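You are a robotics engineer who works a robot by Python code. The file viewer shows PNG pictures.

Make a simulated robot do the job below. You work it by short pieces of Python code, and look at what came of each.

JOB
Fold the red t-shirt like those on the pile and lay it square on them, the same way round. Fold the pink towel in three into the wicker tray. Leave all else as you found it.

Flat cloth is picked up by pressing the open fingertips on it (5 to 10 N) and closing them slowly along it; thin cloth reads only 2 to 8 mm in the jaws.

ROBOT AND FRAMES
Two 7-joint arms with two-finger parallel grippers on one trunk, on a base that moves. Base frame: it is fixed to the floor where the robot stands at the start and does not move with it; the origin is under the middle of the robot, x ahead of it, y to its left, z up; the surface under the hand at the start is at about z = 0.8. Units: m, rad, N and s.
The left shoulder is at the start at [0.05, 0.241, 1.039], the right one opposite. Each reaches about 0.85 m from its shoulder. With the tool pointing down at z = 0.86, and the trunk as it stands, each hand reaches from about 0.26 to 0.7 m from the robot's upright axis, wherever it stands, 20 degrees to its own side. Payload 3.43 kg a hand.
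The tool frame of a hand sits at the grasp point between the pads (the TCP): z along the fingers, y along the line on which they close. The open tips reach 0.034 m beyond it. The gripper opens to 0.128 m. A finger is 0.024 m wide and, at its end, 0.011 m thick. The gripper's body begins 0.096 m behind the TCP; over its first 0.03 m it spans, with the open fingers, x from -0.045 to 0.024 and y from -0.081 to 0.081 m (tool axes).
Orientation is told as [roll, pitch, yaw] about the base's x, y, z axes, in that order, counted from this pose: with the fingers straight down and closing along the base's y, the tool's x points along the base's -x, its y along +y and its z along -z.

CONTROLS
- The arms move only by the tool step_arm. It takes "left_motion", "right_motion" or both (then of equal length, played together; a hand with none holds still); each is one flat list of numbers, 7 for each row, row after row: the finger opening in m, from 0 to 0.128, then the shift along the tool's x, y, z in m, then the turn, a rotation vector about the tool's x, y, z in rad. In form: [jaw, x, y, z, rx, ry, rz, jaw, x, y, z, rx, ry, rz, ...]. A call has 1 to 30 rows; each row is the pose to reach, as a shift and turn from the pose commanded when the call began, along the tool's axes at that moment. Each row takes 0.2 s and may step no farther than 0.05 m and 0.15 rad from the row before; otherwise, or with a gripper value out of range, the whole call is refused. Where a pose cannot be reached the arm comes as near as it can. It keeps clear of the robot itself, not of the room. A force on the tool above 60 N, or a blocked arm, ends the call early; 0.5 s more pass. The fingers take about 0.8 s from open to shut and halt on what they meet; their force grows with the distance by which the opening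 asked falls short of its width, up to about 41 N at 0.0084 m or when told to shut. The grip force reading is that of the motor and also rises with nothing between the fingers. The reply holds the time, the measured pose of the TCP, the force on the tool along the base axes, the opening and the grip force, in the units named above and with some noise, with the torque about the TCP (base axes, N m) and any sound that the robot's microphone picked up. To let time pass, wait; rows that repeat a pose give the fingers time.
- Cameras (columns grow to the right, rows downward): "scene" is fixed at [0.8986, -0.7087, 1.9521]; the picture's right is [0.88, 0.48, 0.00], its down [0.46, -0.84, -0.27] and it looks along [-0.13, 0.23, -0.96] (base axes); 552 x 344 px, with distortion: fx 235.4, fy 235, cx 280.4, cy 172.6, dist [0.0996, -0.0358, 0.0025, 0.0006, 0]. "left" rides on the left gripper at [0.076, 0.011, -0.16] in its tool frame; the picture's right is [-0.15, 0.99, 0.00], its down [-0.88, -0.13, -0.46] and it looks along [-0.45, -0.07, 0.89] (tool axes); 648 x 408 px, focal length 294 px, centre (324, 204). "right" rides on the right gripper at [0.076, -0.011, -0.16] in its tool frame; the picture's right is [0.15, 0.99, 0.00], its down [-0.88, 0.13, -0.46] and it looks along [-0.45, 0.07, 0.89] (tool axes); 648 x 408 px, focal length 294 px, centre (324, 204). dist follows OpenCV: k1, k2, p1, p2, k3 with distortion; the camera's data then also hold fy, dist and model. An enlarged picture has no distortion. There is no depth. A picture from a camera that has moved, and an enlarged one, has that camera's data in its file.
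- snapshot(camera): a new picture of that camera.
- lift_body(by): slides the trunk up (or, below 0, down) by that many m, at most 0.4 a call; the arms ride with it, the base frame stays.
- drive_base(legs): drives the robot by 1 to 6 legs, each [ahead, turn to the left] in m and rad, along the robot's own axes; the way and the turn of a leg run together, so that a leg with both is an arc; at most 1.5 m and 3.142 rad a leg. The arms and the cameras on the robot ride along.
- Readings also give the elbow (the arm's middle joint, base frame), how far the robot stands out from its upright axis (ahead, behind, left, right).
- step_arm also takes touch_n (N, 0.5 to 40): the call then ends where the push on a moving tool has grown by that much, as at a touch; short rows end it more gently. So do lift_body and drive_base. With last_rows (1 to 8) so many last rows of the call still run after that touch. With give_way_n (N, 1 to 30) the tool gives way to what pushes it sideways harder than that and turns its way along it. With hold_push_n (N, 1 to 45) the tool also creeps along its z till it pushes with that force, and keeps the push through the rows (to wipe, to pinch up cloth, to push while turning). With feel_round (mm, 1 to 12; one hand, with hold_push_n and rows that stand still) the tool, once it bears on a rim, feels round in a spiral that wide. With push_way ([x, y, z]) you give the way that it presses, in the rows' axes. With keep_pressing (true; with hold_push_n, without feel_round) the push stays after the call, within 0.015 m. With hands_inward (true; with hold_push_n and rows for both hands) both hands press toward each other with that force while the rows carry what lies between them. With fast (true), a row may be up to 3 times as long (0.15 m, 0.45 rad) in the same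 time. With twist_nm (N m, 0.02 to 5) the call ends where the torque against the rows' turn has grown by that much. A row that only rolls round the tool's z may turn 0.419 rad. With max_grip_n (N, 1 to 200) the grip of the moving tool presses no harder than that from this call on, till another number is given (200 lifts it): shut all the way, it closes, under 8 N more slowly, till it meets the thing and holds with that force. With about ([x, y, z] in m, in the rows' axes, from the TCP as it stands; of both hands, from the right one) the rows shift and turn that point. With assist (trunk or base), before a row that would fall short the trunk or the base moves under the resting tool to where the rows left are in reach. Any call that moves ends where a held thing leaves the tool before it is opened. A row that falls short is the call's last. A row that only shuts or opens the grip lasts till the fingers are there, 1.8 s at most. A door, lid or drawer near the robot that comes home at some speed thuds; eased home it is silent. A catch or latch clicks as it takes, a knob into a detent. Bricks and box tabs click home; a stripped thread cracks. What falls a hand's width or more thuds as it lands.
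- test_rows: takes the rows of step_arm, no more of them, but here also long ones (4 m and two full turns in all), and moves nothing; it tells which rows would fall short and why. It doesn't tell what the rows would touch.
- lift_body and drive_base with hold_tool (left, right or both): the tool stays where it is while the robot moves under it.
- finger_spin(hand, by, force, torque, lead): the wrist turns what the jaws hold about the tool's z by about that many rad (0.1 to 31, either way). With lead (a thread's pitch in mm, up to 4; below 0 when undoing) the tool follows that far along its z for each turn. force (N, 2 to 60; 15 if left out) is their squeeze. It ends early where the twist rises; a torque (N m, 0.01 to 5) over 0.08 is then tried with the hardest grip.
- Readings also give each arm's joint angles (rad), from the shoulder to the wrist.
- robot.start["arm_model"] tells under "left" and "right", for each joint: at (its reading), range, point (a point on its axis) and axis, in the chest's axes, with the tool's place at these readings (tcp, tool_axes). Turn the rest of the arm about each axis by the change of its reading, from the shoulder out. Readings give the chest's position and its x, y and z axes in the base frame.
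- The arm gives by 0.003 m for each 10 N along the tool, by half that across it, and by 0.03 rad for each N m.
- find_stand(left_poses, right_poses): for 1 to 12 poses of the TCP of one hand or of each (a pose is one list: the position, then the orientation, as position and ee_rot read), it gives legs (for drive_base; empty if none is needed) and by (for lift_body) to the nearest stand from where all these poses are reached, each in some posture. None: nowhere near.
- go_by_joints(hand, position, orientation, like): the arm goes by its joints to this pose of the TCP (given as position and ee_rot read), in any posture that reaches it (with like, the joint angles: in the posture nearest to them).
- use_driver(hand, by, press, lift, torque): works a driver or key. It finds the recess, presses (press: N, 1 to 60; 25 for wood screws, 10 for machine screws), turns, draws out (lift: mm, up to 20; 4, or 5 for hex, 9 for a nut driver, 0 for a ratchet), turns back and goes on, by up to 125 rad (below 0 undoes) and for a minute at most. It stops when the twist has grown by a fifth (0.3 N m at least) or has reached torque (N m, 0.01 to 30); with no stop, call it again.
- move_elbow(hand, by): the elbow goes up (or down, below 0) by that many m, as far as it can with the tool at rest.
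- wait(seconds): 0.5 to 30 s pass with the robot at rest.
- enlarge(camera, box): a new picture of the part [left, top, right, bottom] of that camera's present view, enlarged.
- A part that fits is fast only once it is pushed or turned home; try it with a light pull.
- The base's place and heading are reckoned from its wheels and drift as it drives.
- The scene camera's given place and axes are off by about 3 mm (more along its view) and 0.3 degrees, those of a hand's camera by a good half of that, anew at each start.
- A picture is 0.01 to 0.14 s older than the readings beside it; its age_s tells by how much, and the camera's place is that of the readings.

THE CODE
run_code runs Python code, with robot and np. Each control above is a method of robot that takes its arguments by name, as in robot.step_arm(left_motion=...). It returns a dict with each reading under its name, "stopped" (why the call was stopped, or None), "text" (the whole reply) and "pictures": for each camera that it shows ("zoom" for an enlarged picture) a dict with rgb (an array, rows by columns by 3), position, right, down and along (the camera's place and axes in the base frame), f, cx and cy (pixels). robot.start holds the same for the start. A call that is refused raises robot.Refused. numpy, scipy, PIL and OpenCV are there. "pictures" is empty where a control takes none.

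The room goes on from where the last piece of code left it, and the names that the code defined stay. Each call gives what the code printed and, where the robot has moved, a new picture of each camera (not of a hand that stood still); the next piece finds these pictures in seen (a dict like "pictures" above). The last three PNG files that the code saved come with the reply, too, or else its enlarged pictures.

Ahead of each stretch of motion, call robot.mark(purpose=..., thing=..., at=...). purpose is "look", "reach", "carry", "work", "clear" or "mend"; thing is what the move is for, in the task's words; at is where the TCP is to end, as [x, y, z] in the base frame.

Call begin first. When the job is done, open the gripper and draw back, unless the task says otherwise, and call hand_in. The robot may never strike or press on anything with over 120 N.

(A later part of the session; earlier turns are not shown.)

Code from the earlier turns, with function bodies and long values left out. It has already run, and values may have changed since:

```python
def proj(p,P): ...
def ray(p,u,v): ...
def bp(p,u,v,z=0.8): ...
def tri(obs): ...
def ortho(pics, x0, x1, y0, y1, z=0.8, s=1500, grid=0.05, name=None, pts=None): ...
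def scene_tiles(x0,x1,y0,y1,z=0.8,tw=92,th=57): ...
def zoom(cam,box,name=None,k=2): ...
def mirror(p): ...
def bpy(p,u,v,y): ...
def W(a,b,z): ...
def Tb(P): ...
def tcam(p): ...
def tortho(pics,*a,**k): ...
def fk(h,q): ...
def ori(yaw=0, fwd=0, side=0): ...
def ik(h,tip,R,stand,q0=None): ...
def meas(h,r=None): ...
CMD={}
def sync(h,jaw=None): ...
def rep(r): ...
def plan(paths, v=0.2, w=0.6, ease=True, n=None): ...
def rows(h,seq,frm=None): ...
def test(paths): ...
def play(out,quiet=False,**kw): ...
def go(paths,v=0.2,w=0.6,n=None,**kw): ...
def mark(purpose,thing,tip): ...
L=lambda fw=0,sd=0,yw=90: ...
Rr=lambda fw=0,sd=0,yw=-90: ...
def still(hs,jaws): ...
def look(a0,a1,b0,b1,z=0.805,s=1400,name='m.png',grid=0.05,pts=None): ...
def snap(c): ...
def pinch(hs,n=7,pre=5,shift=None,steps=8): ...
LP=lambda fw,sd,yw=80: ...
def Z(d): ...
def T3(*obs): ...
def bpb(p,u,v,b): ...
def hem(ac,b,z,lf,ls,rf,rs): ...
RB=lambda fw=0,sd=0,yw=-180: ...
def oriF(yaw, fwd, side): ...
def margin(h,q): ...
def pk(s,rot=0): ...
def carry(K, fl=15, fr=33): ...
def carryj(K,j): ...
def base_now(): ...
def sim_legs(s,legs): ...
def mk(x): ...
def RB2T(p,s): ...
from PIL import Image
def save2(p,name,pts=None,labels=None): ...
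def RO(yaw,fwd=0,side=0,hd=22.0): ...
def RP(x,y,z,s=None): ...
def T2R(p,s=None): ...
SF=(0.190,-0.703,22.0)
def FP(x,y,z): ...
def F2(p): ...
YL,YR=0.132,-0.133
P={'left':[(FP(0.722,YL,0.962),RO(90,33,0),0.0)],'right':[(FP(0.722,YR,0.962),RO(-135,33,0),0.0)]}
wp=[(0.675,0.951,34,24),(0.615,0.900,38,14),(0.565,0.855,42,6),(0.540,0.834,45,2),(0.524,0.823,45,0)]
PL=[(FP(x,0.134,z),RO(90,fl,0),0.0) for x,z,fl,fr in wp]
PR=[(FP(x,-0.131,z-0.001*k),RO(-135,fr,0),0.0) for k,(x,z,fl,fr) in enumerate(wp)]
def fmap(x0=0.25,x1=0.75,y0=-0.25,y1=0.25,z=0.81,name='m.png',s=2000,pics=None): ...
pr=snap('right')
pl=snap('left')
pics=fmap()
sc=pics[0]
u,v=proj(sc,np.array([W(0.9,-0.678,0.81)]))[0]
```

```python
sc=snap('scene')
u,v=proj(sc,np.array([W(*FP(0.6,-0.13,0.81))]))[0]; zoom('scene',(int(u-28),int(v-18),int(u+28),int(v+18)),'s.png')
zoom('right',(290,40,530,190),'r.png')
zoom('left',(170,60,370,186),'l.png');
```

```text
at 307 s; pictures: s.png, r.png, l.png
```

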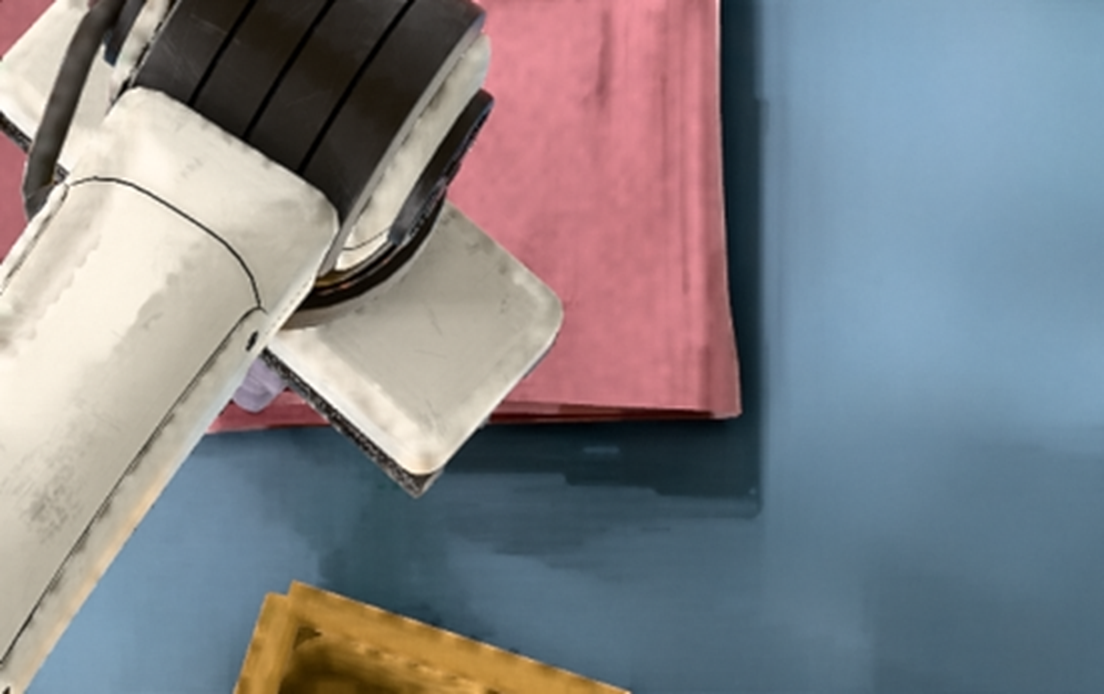

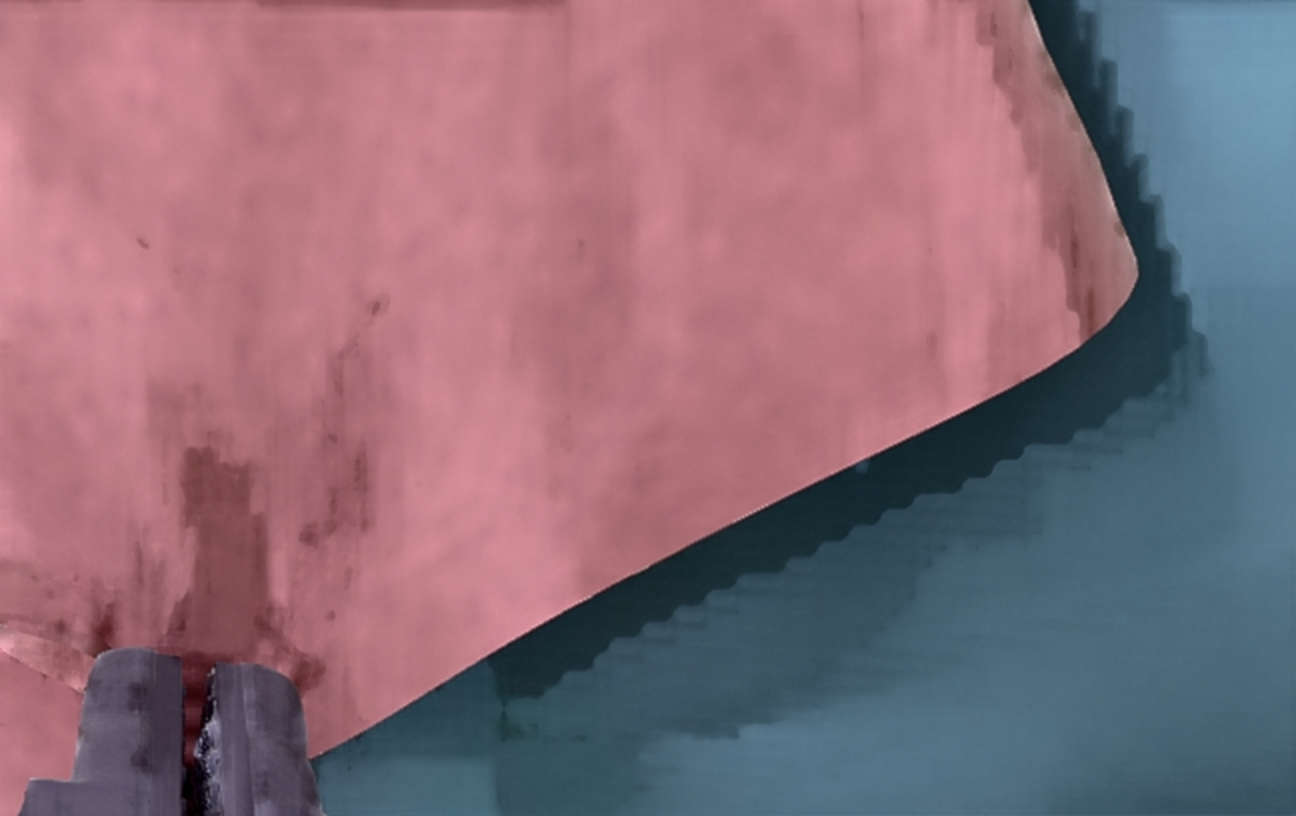

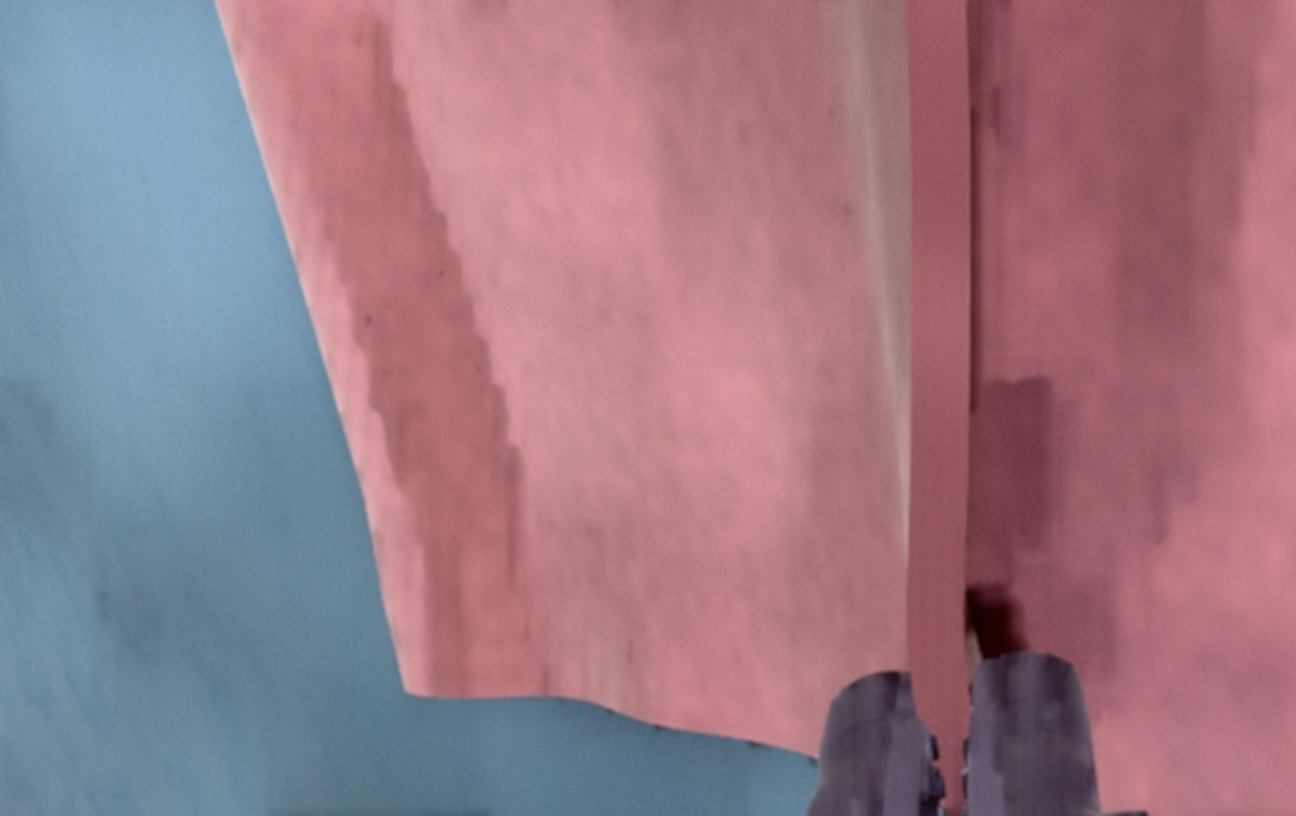

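```python
PL=[(FP(0.529,0.134,0.827),RO(90,45,0),0.018),(FP(0.529,0.134,0.827),RO(90,45,0),0.02),(FP(0.515,0.134,0.829),RO(90,45,0),0.02),(FP(0.495,0.134,0.835),RO(90,44,0),0.022)]
PR=[(FP(0.524,-0.131,0.818),RO(-135,0,0),0.018),(FP(0.524,-0.131,0.818),RO(-135,0,0),0.024),(FP(0.523,-0.131,0.828),RO(-135,0,0),0.024),(FP(0.518,-0.131,0.845),RO(-134,0,0),0.026)]
PL2=[(FP(0.44,0.136,0.86),RO(90,30,0),0.03),(FP(0.345,0.138,0.85),RO(90,3,0),0.034)]
PR2=[(FP(0.45,-0.131,0.87),RO(-118,0,0),0.03),(FP(0.345,-0.132,0.85),RO(-92,0,0),0.034)]
test({'left':PL+PL2,'right':PR+PR2})
mark('clear','pink towel',PL[-1][0])
r=play({'left':[PL[0]]+PL,'right':[PR[0]]+PR},quiet=True)
mark('reach','pink towel',FP(0.331,0.138,0.805))
r=go({'left':PL2,'right':PR2},v=0.15)
pr=snap('right'); Image.fromarray(pr['rgb']).resize((1296,816)).save('r.png')
pl=snap('left'); Image.fromarray(pl['rgb']).resize((1296,816)).save('l.png')
pics=fmap()
```

```text
every row is in reach
t 311.0 stopped: None
  left tip [ 0.459 -0.446  0.85 ] z [ 0.051  0.024 -0.998] F [-0.6  0.1  0.4] jaw 0.0334 grip 0.1 q [ 1.98  0.64 -2.12  2.25 -1.55  1.14 -0.05]
  right tip [ 0.559 -0.696  0.85 ] z [-0.004  0.002 -1.   ] F [-0.3  0.2 -0.9] jaw 0.0338 grip 0.0 q [ 1.89  0.62 -2.03  2.18 -1.5   1.21 -0.04]
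  base [0.3119, -0.6581, 0.57] chest z 1.1497
at 311 s; pictures: scene, right, left, r.png, l.png, m.png
```

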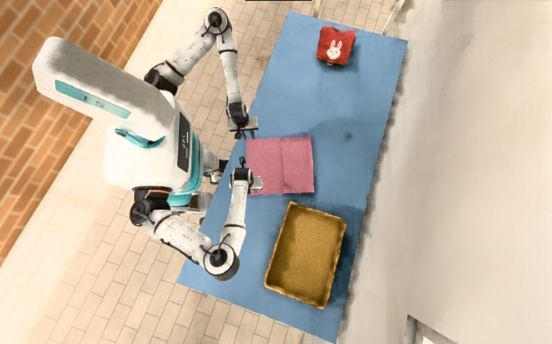

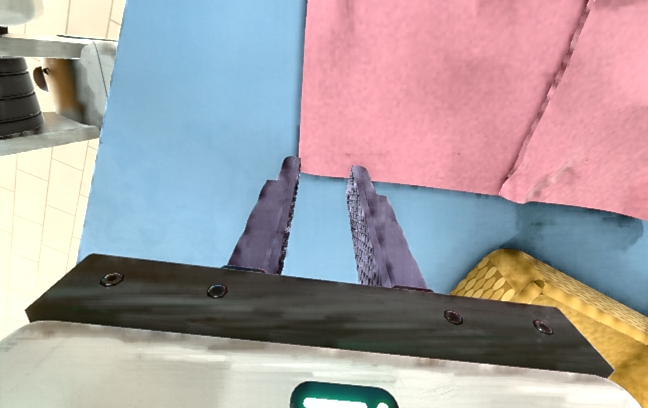

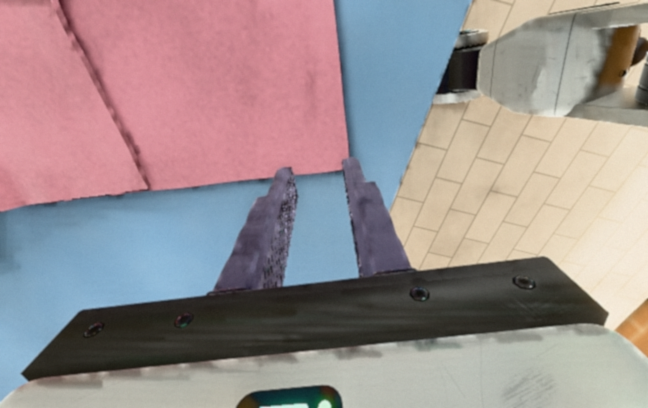

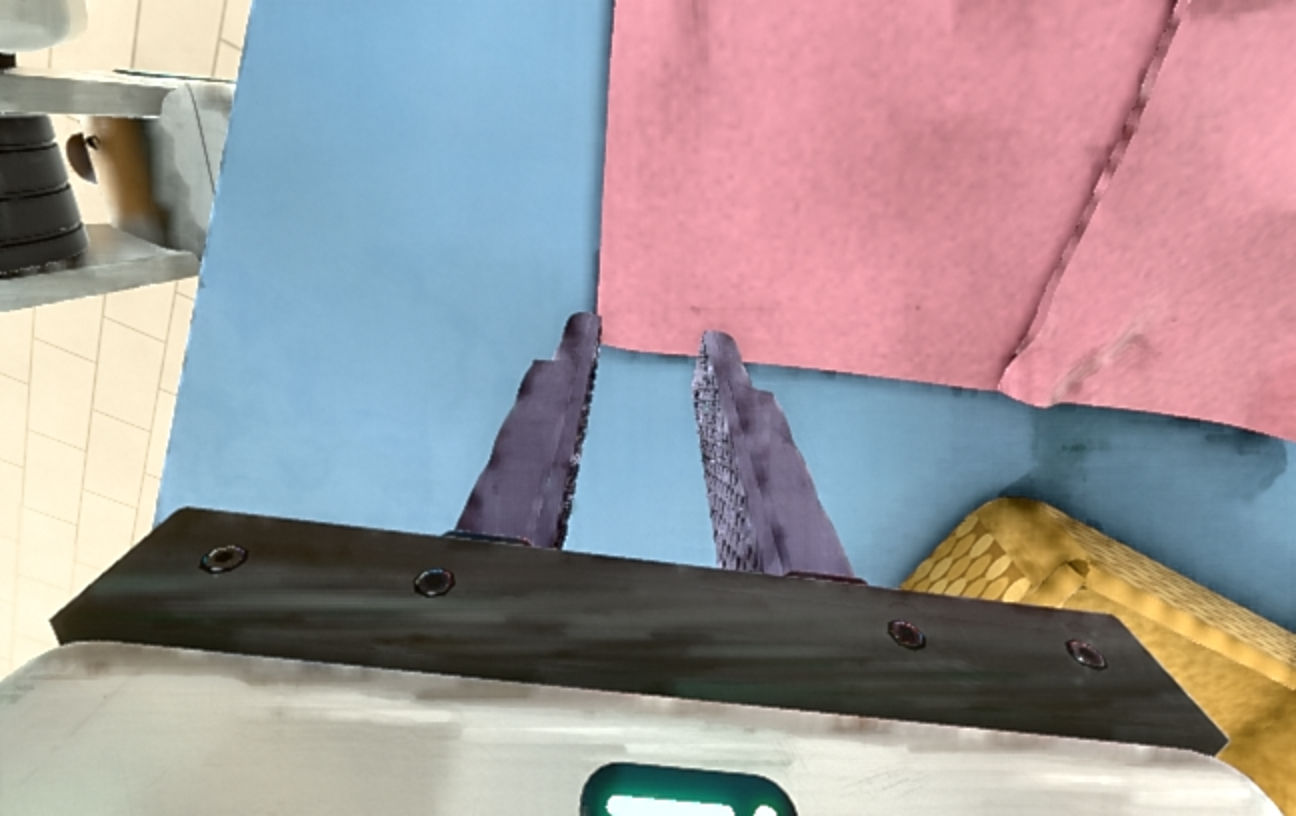

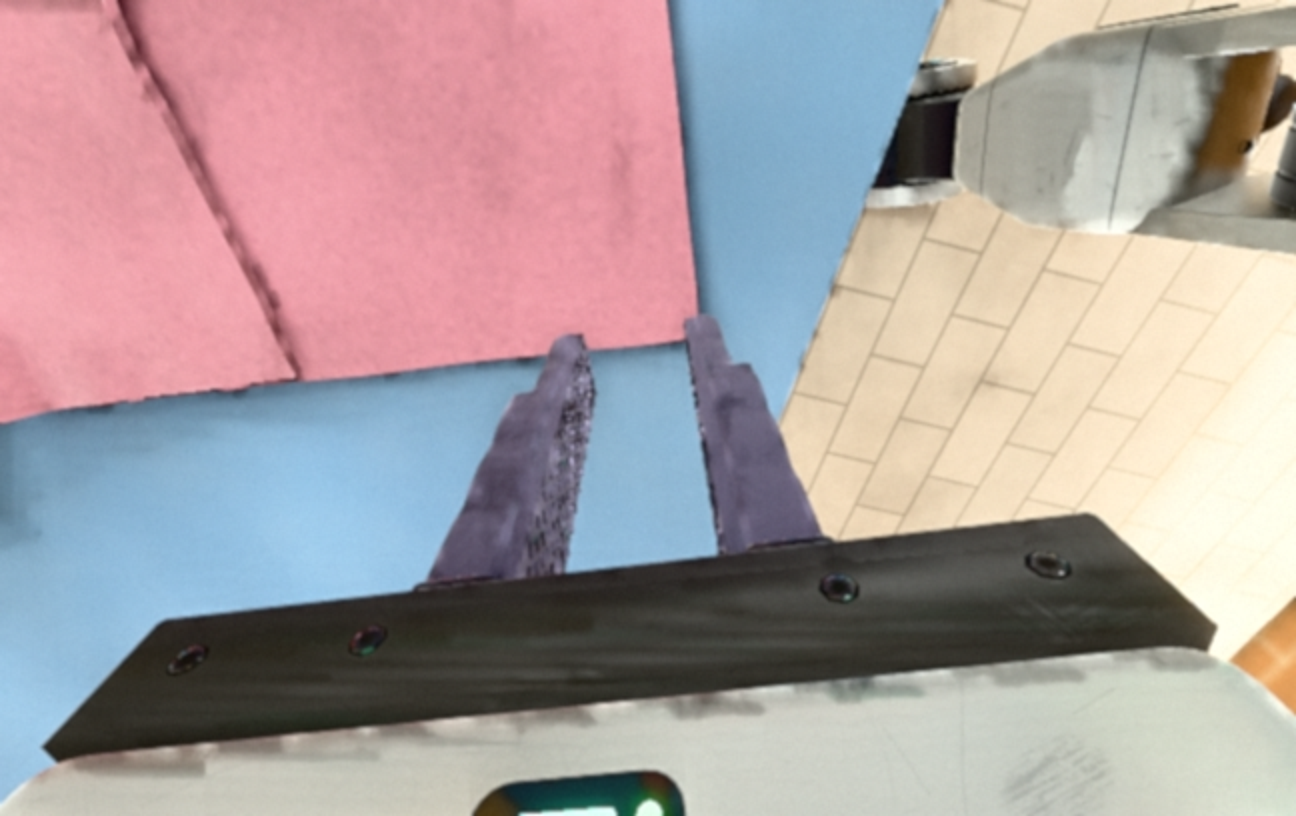

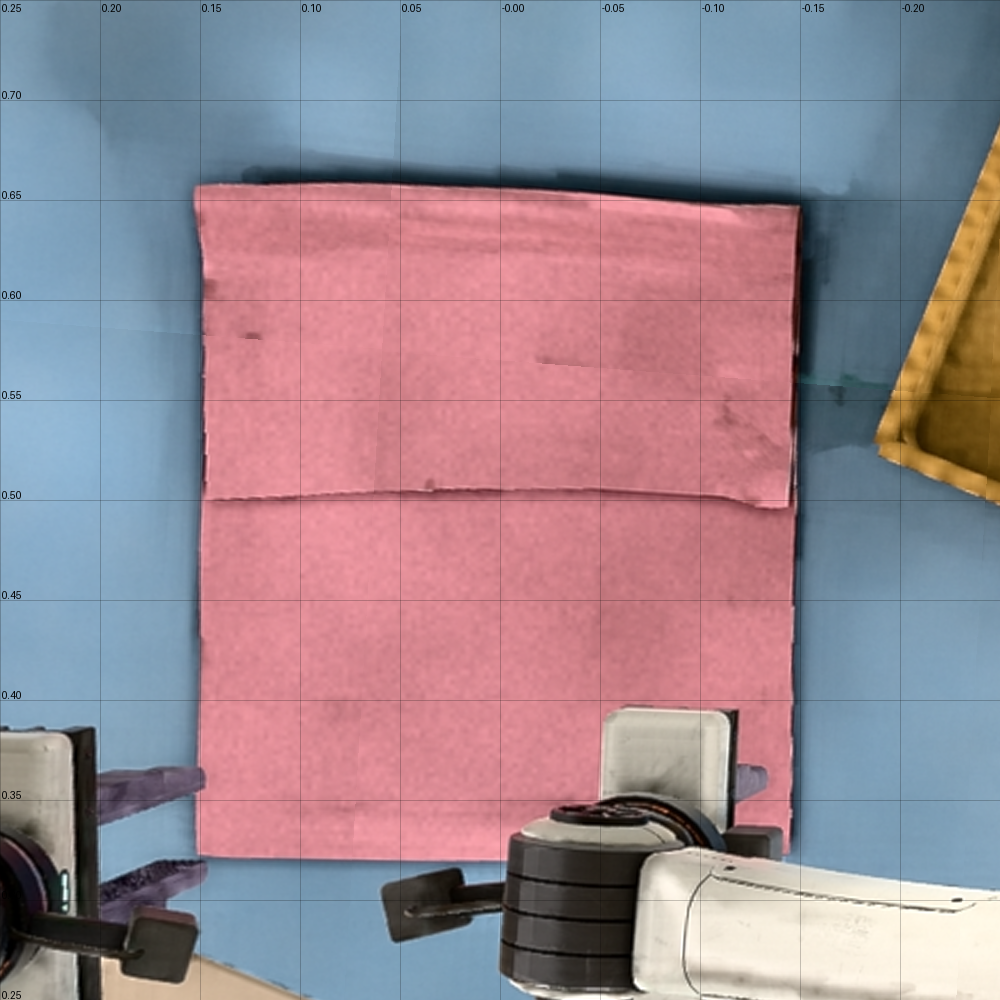

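```python
for q in [(599,343),(606,150),(700,358),(1000,388)]: print('R',q,F2(Tb(bp(pr,q[0]/2,q[1]/2,0.806))).round(4))
for q in [(697,310),(684,150),(684,341),(595,350),(298,379)]: print('L',q,F2(Tb(bp(pl,q[0]/2,q[1]/2,0.806))).round(4))
```

```text
R (599, 343) [ 0.326 -0.147  0.806]
R (606, 150) [ 0.323 -0.071  0.806]
R (700, 358) [ 0.37  -0.149  0.806]
R (1000, 388) [ 0.505 -0.148  0.806]
L (697, 310) [0.328 0.139 0.806]
L (684, 150) [0.326 0.077 0.806]
L (684, 341) [0.335 0.151 0.806]
L (595, 350) [0.374 0.151 0.806]
L (298, 379) [0.513 0.148 0.806]
at 311 s; pictures: none, as the robot has not moved
```

```python
mark('reach','pink towel',FP(0.352,0.138,0.803))
r=go({'left':[(FP(0.335,0.138,0.812),RO(90),0.034)],'right':[(FP(0.333,-0.134,0.812),RO(-90),0.034)]},v=0.1,quiet=True)
d=Z(22)@np.array([0.016,0,0])
r=pinch(['left','right'],n=6,pre=4,shift={'left':d,'right':d})
zoom('right',(240,100,400,200),'r.png'); zoom('left',(240,100,400,200),'l.png')
for h in('left','right'): print(F2(CMD[h][0]))
```

```text
t 315.2 stopped: None
  left tip [ 0.464 -0.444  0.803] z [ 0.004 -0.003 -1.   ] F [-2.5 -2.3  8.1] jaw 0.0042 grip 9.9 q [ 1.86  0.61 -2.16  2.15 -1.6   1.09 -0.1 ]
  right tip [ 0.563 -0.696  0.804] z [ 0.001  0.003 -1.   ] F [-4.2  0.6  5. ] jaw 0.0011 grip 2.0 q [ 1.81  0.59 -2.1   2.15 -1.62  1.13 -0.05]
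  base [0.3119, -0.6581, 0.57] chest z 1.1482
[0.351 0.137 0.803]
[ 0.348 -0.133  0.804]
at 315 s; pictures: scene, right, left, r.png, l.png
```

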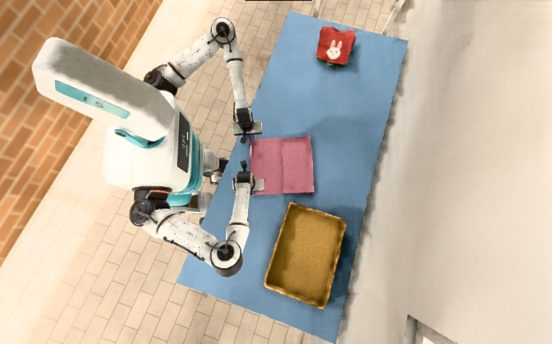

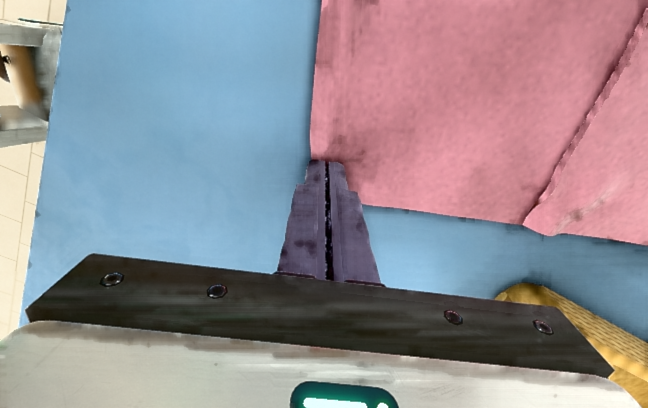

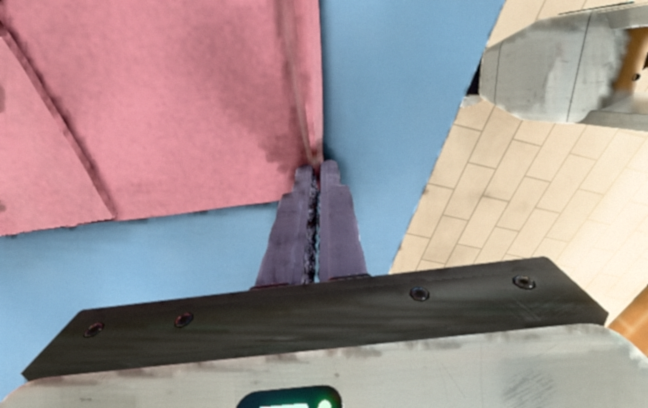

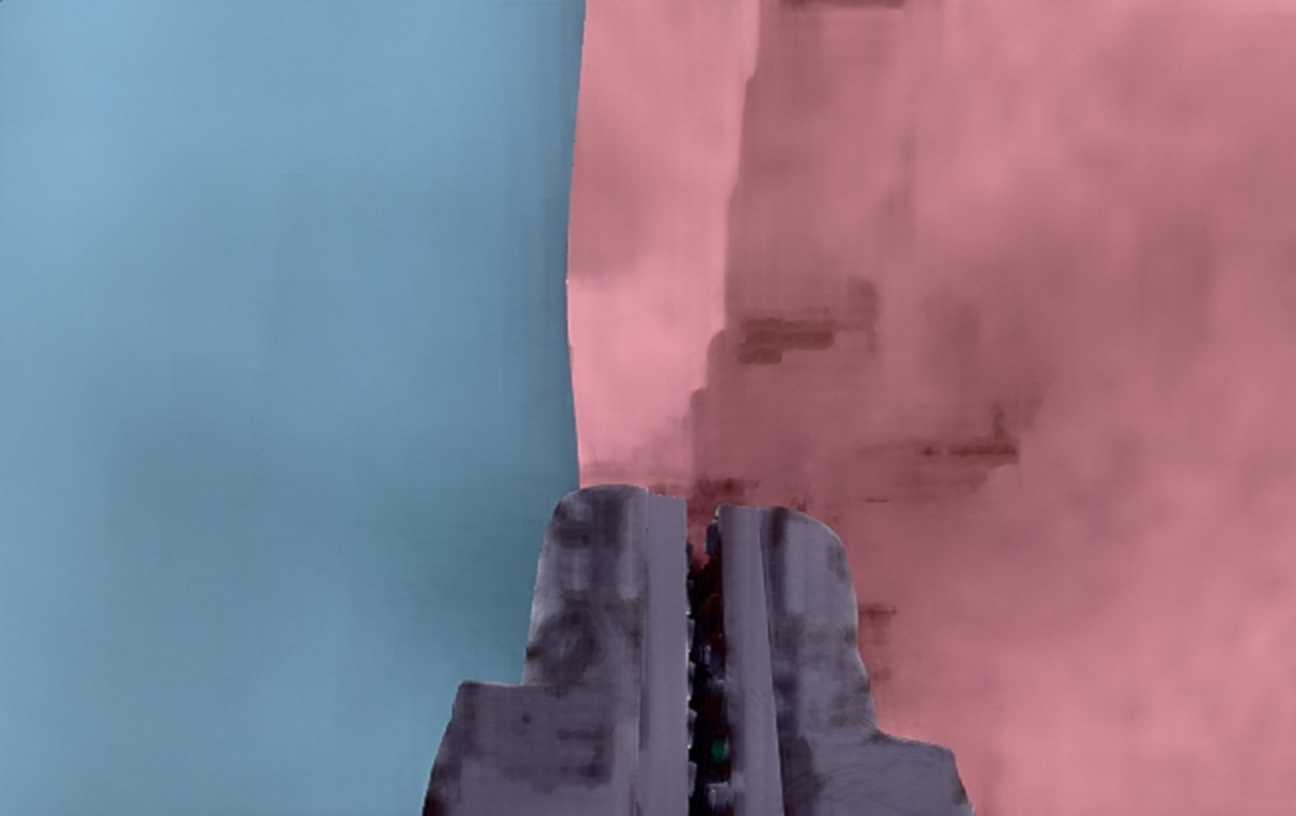

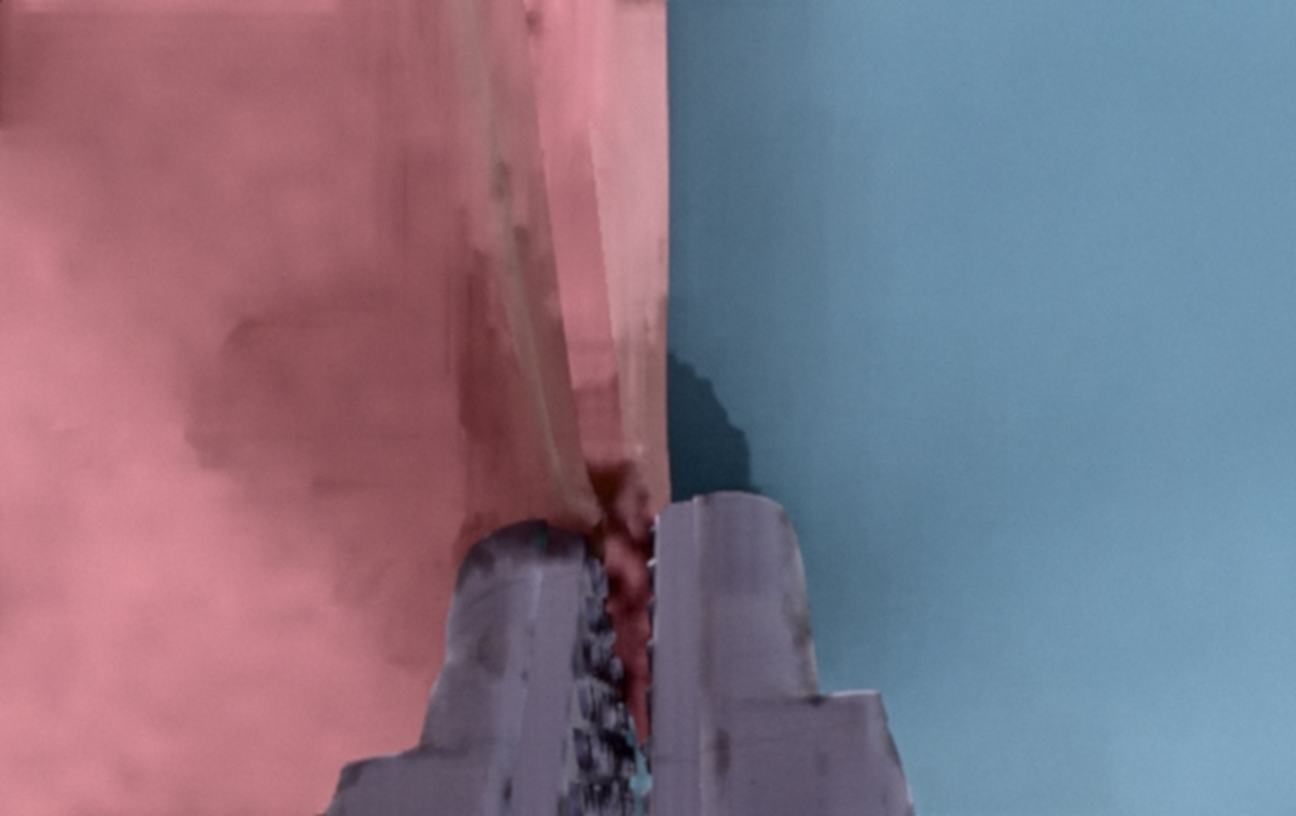

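```python
r=robot.snapshot(camera='right'); print(r['text'][:1500])
pr=zoom('right',(270,130,380,200),'r.png')
```

```text
taken
at 315 s; pictures: r.png
```

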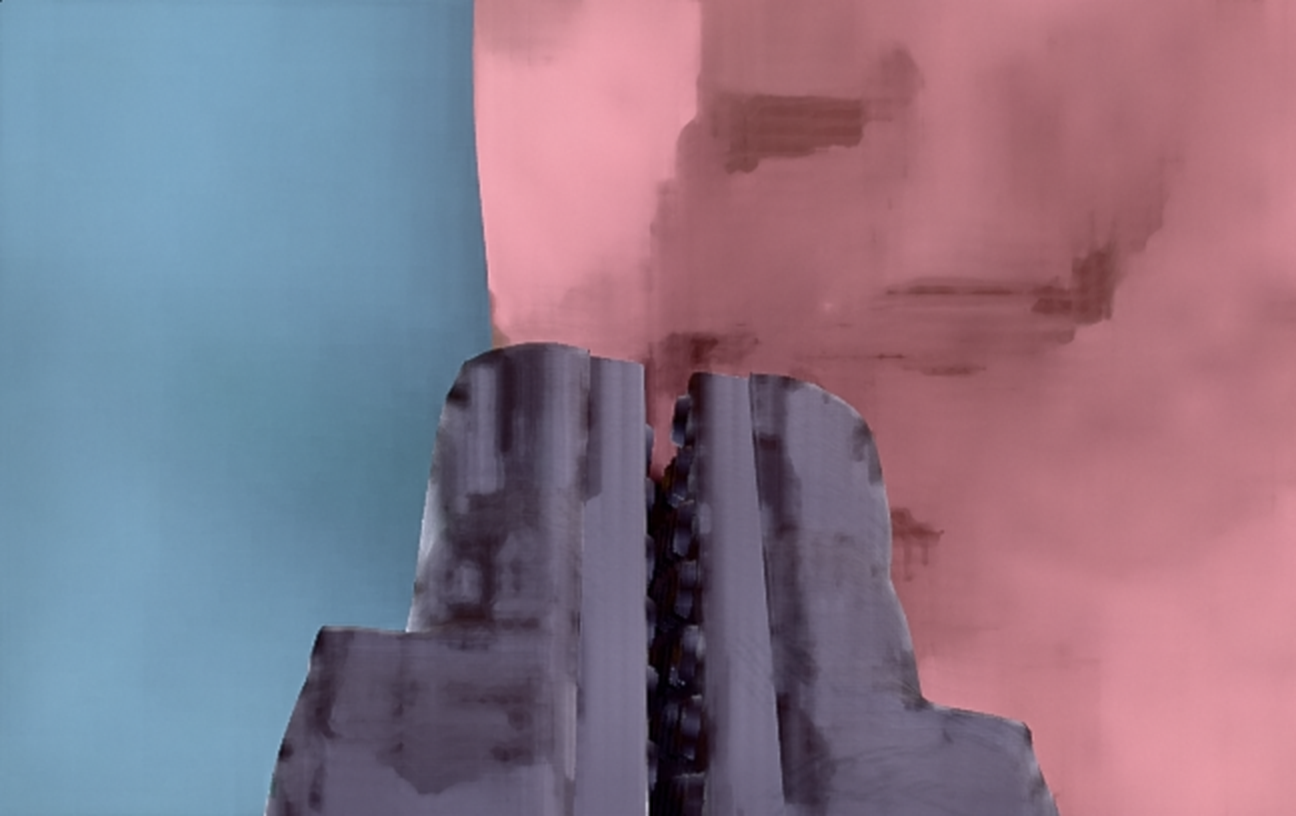

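```python
mark('work','pink towel',FP(0.352,0.137,0.824))
r=go({'left':[(FP(0.352,0.137,0.824),RO(90),0.0)],'right':[(FP(0.349,-0.133,0.824),RO(-90),0.0)]},v=0.05)
pr=zoom('right',(220,90,420,216),'r.png'); pl=zoom('left',(220,90,420,216),'l.png')
```

```text
t 316.5 stopped: None
  left tip [ 0.466 -0.443  0.822] z [-0.006  0.005 -1.   ] F [-1.3 -1.4 -0.9] jaw 0.0042 grip 9.6 q [ 1.89  0.62 -2.13  2.15 -1.54  1.13 -0.12]
  right tip [ 0.565 -0.696  0.821] z [ 0.003  0.001 -1.   ] F [-0.9 -0.4 -2.7] jaw 0.0008 grip 0.0 q [ 1.85  0.6  -2.08  2.16 -1.57  1.16 -0.06]
  base [0.3119, -0.6581, 0.57] chest z 1.1481
at 316 s; pictures: scene, right, left, r.png, l.png
```

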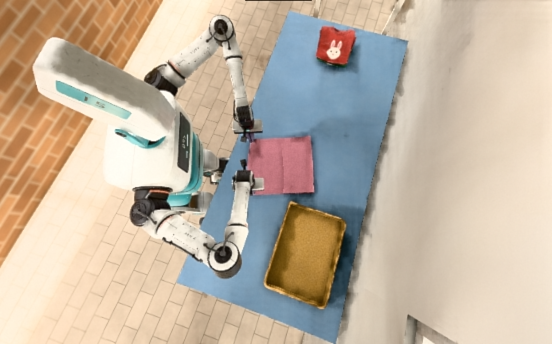

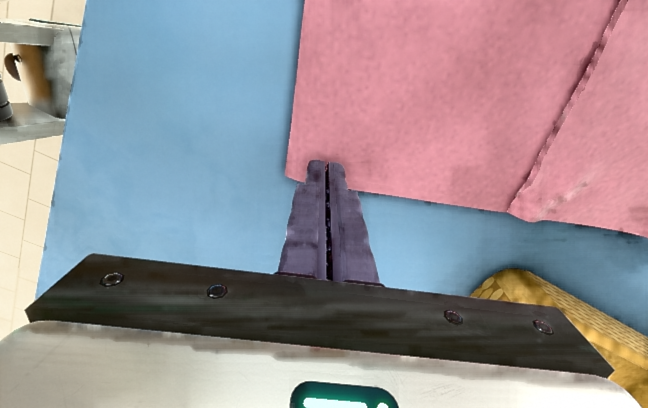

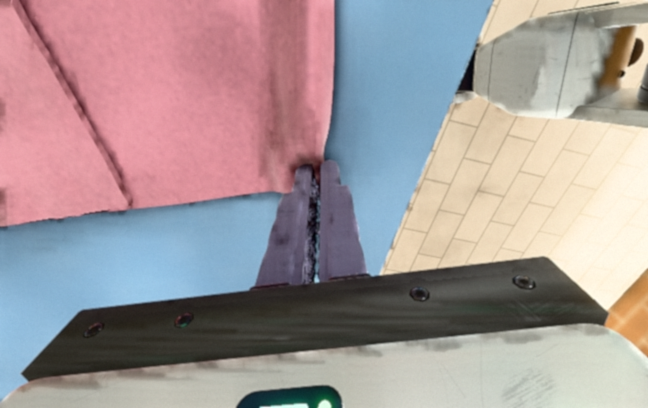

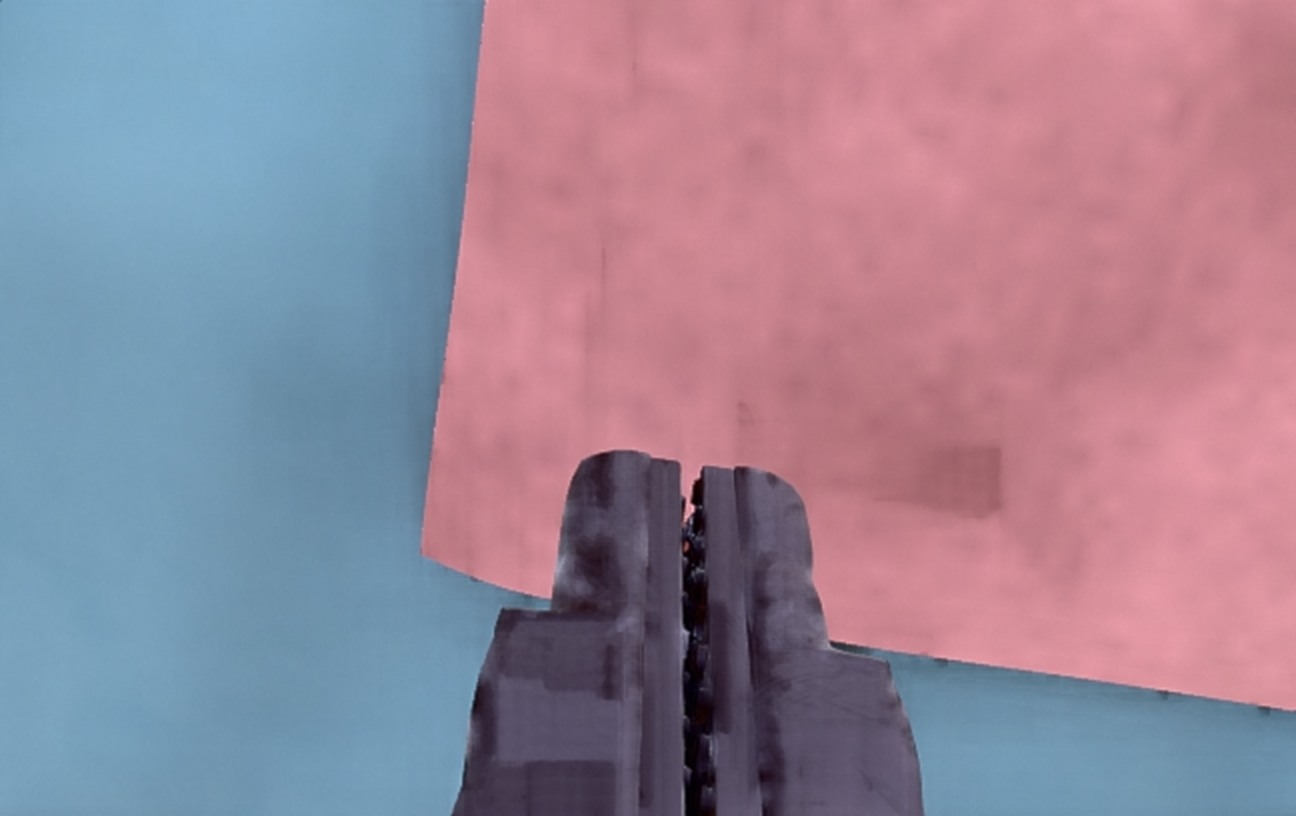

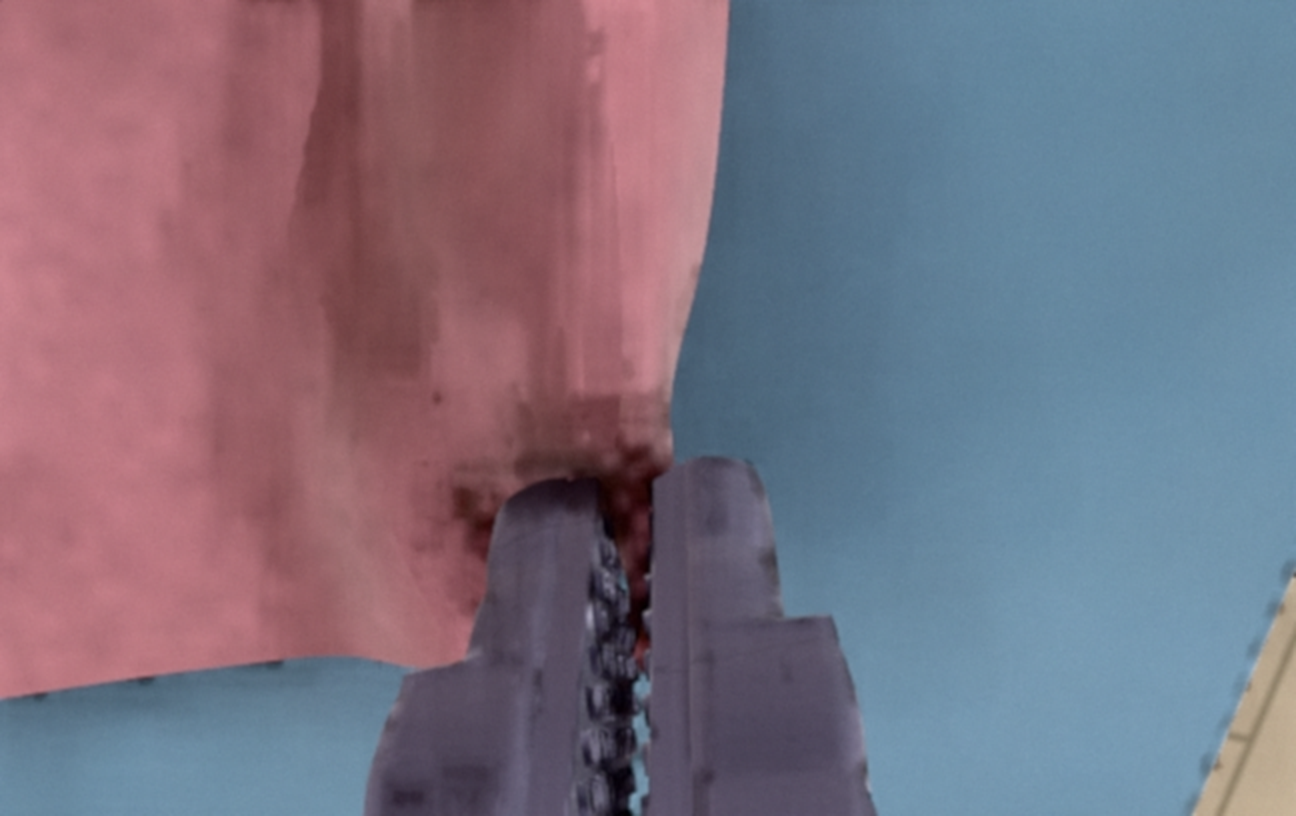

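```python
c=F2(Tb(bp(pr,423/2,553/2,0.806))); print(c)
x0=c[0]
mark('mend','pink towel',FP(x0+0.026,-0.134,0.803))
r=play({'right':[(FP(x0+0.018,-0.134,0.821),RO(-90),0.02),(FP(x0+0.015,-0.134,0.818),RO(-90),0.042),(FP(x0+0.015,-0.134,0.812),RO(-90),0.042)]},quiet=True)
d=Z(22)@np.array([0.011,0,0])
r=pinch(['right'],n=8,pre=5,shift={'right':d},steps=10)
zoom('right',(240,100,400,200),'r.png')
for h in('left','right'): print(F2(CMD[h][0]))
```

```text
[ 0.323 -0.144  0.806]
t 321.2 stopped: None
  left tip [ 0.465 -0.444  0.822] z [-0.001  0.003 -1.   ] F [-1.6 -0.4 -0.2] jaw 0.0042 grip 9.8 q [ 1.89  0.62 -2.13  2.16 -1.55  1.13 -0.12]
  right tip [ 0.564 -0.696  0.803] z [ 0.003  0.005 -1.   ] F [-3.3 -1.5  8.9] jaw 0.0042 grip 40.9 q [ 1.8   0.6  -2.1   2.15 -1.63  1.13 -0.06]
  base [0.3119, -0.6582, 0.57] chest z 1.1481
[0.352 0.137 0.824]
[ 0.349 -0.134  0.803]
at 321 s; pictures: scene, right, r.png
```

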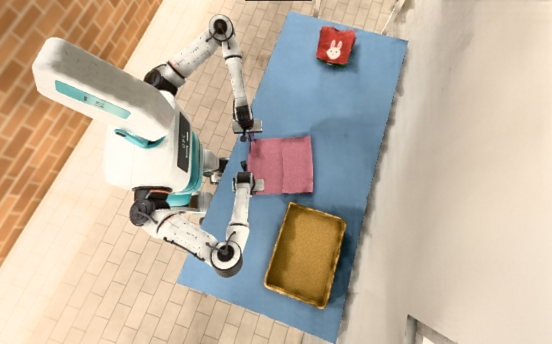

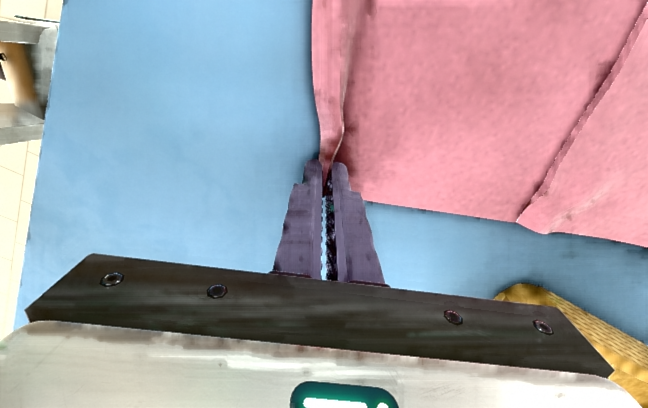

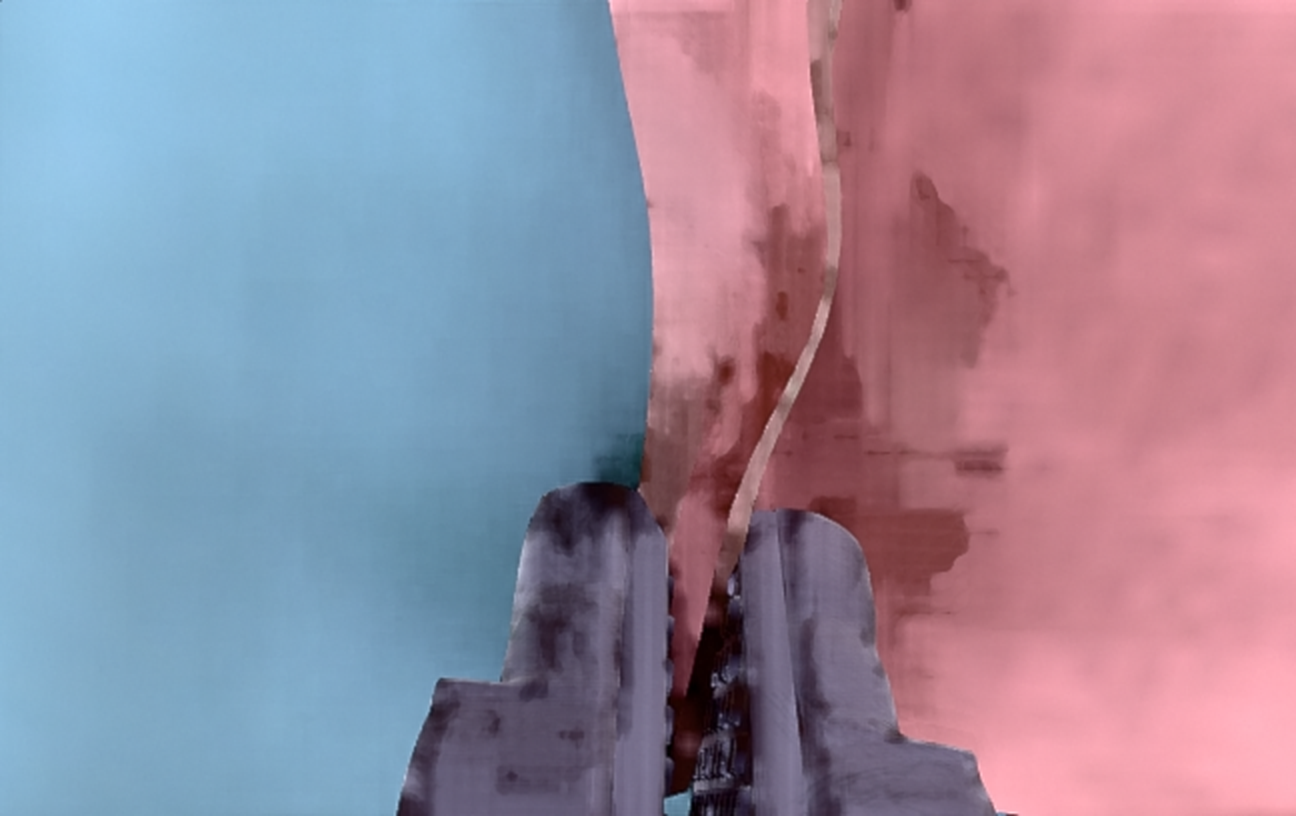

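```python
wp=[(0.362,0.835,-3),(0.42,0.888,-12),(0.47,0.925,-20),(0.51,0.925,-22),(0.555,0.885,-14),(0.595,0.846,-4),(0.612,0.830,0)]
PL=[(FP(x+0.001*k/2,0.137,z),RO(90,f),0.0) for k,(x,z,f) in enumerate(wp)]
PR=[(FP(x-0.0012*k,-0.134,z-0.003*(0<k<5)),RO(-90,f),0.0) for k,(x,z,f) in enumerate(wp)]
test({'left':PL,'right':PR})
pics=fmap()
```

```text
every row is in reach
at 321 s; pictures: scene, m.png
```

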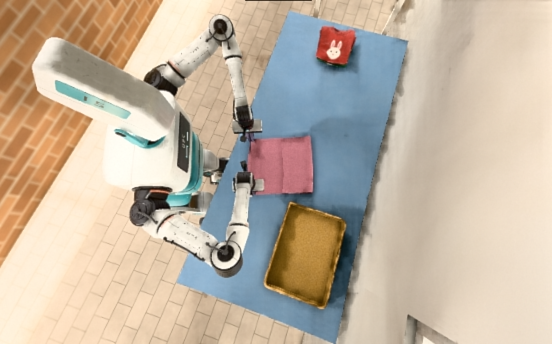

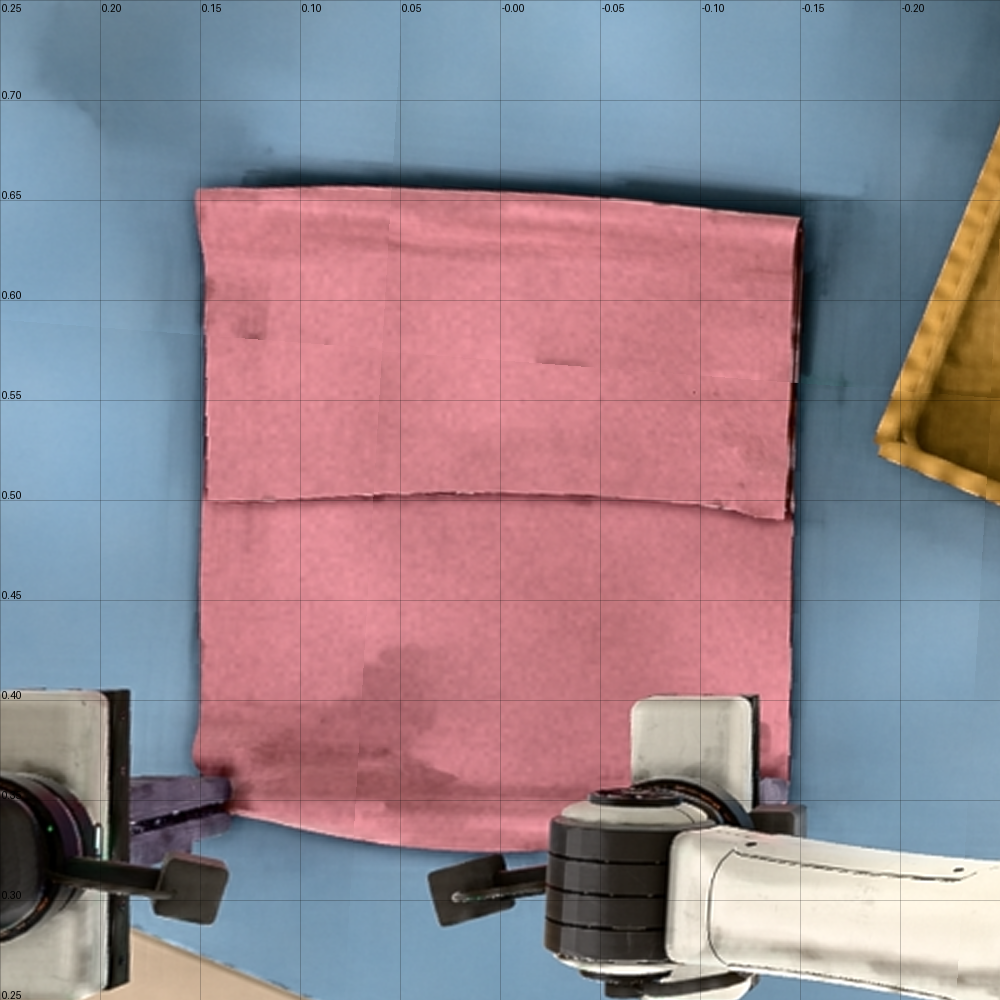

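```python
PR=[(FP(x-0.0015*k,-0.134,z-0.003*(0<k<5)),RO(-90,f),0.0) for k,(x,z,f) in enumerate(wp)]
mark('work','pink towel',PL[-1][0])
r=go({'left':PL,'right':PR},v=0.11)
pr=snap('right'); Image.fromarray(pr['rgb']).resize((1296,816)).save('r.png')
pl=snap('left'); Image.fromarray(pl['rgb']).resize((1296,816)).save('l.png')
pics=fmap(0.35,0.75)
```

```text
t 325.3 stopped: None
  left tip [ 0.709 -0.344  0.827] z [-0.003  0.001 -1.   ] F [-0.6 -1.1  0.6] jaw 0.0034 grip 6.7 q [ 1.65  0.19 -2.    0.81 -1.22  1.33 -1.01]
  right tip [ 0.8   -0.602  0.824] z [-0.008 -0.013 -1.   ] F [-1.4  0.8  0.1] jaw 0.0042 grip 41.3 q [ 1.65  0.2  -1.99  0.88 -1.25  1.33 -0.95]
  base [0.3119, -0.6581, 0.57] chest z 1.1474
at 325 s; pictures: scene, right, left, r.png, l.png, m.png
```

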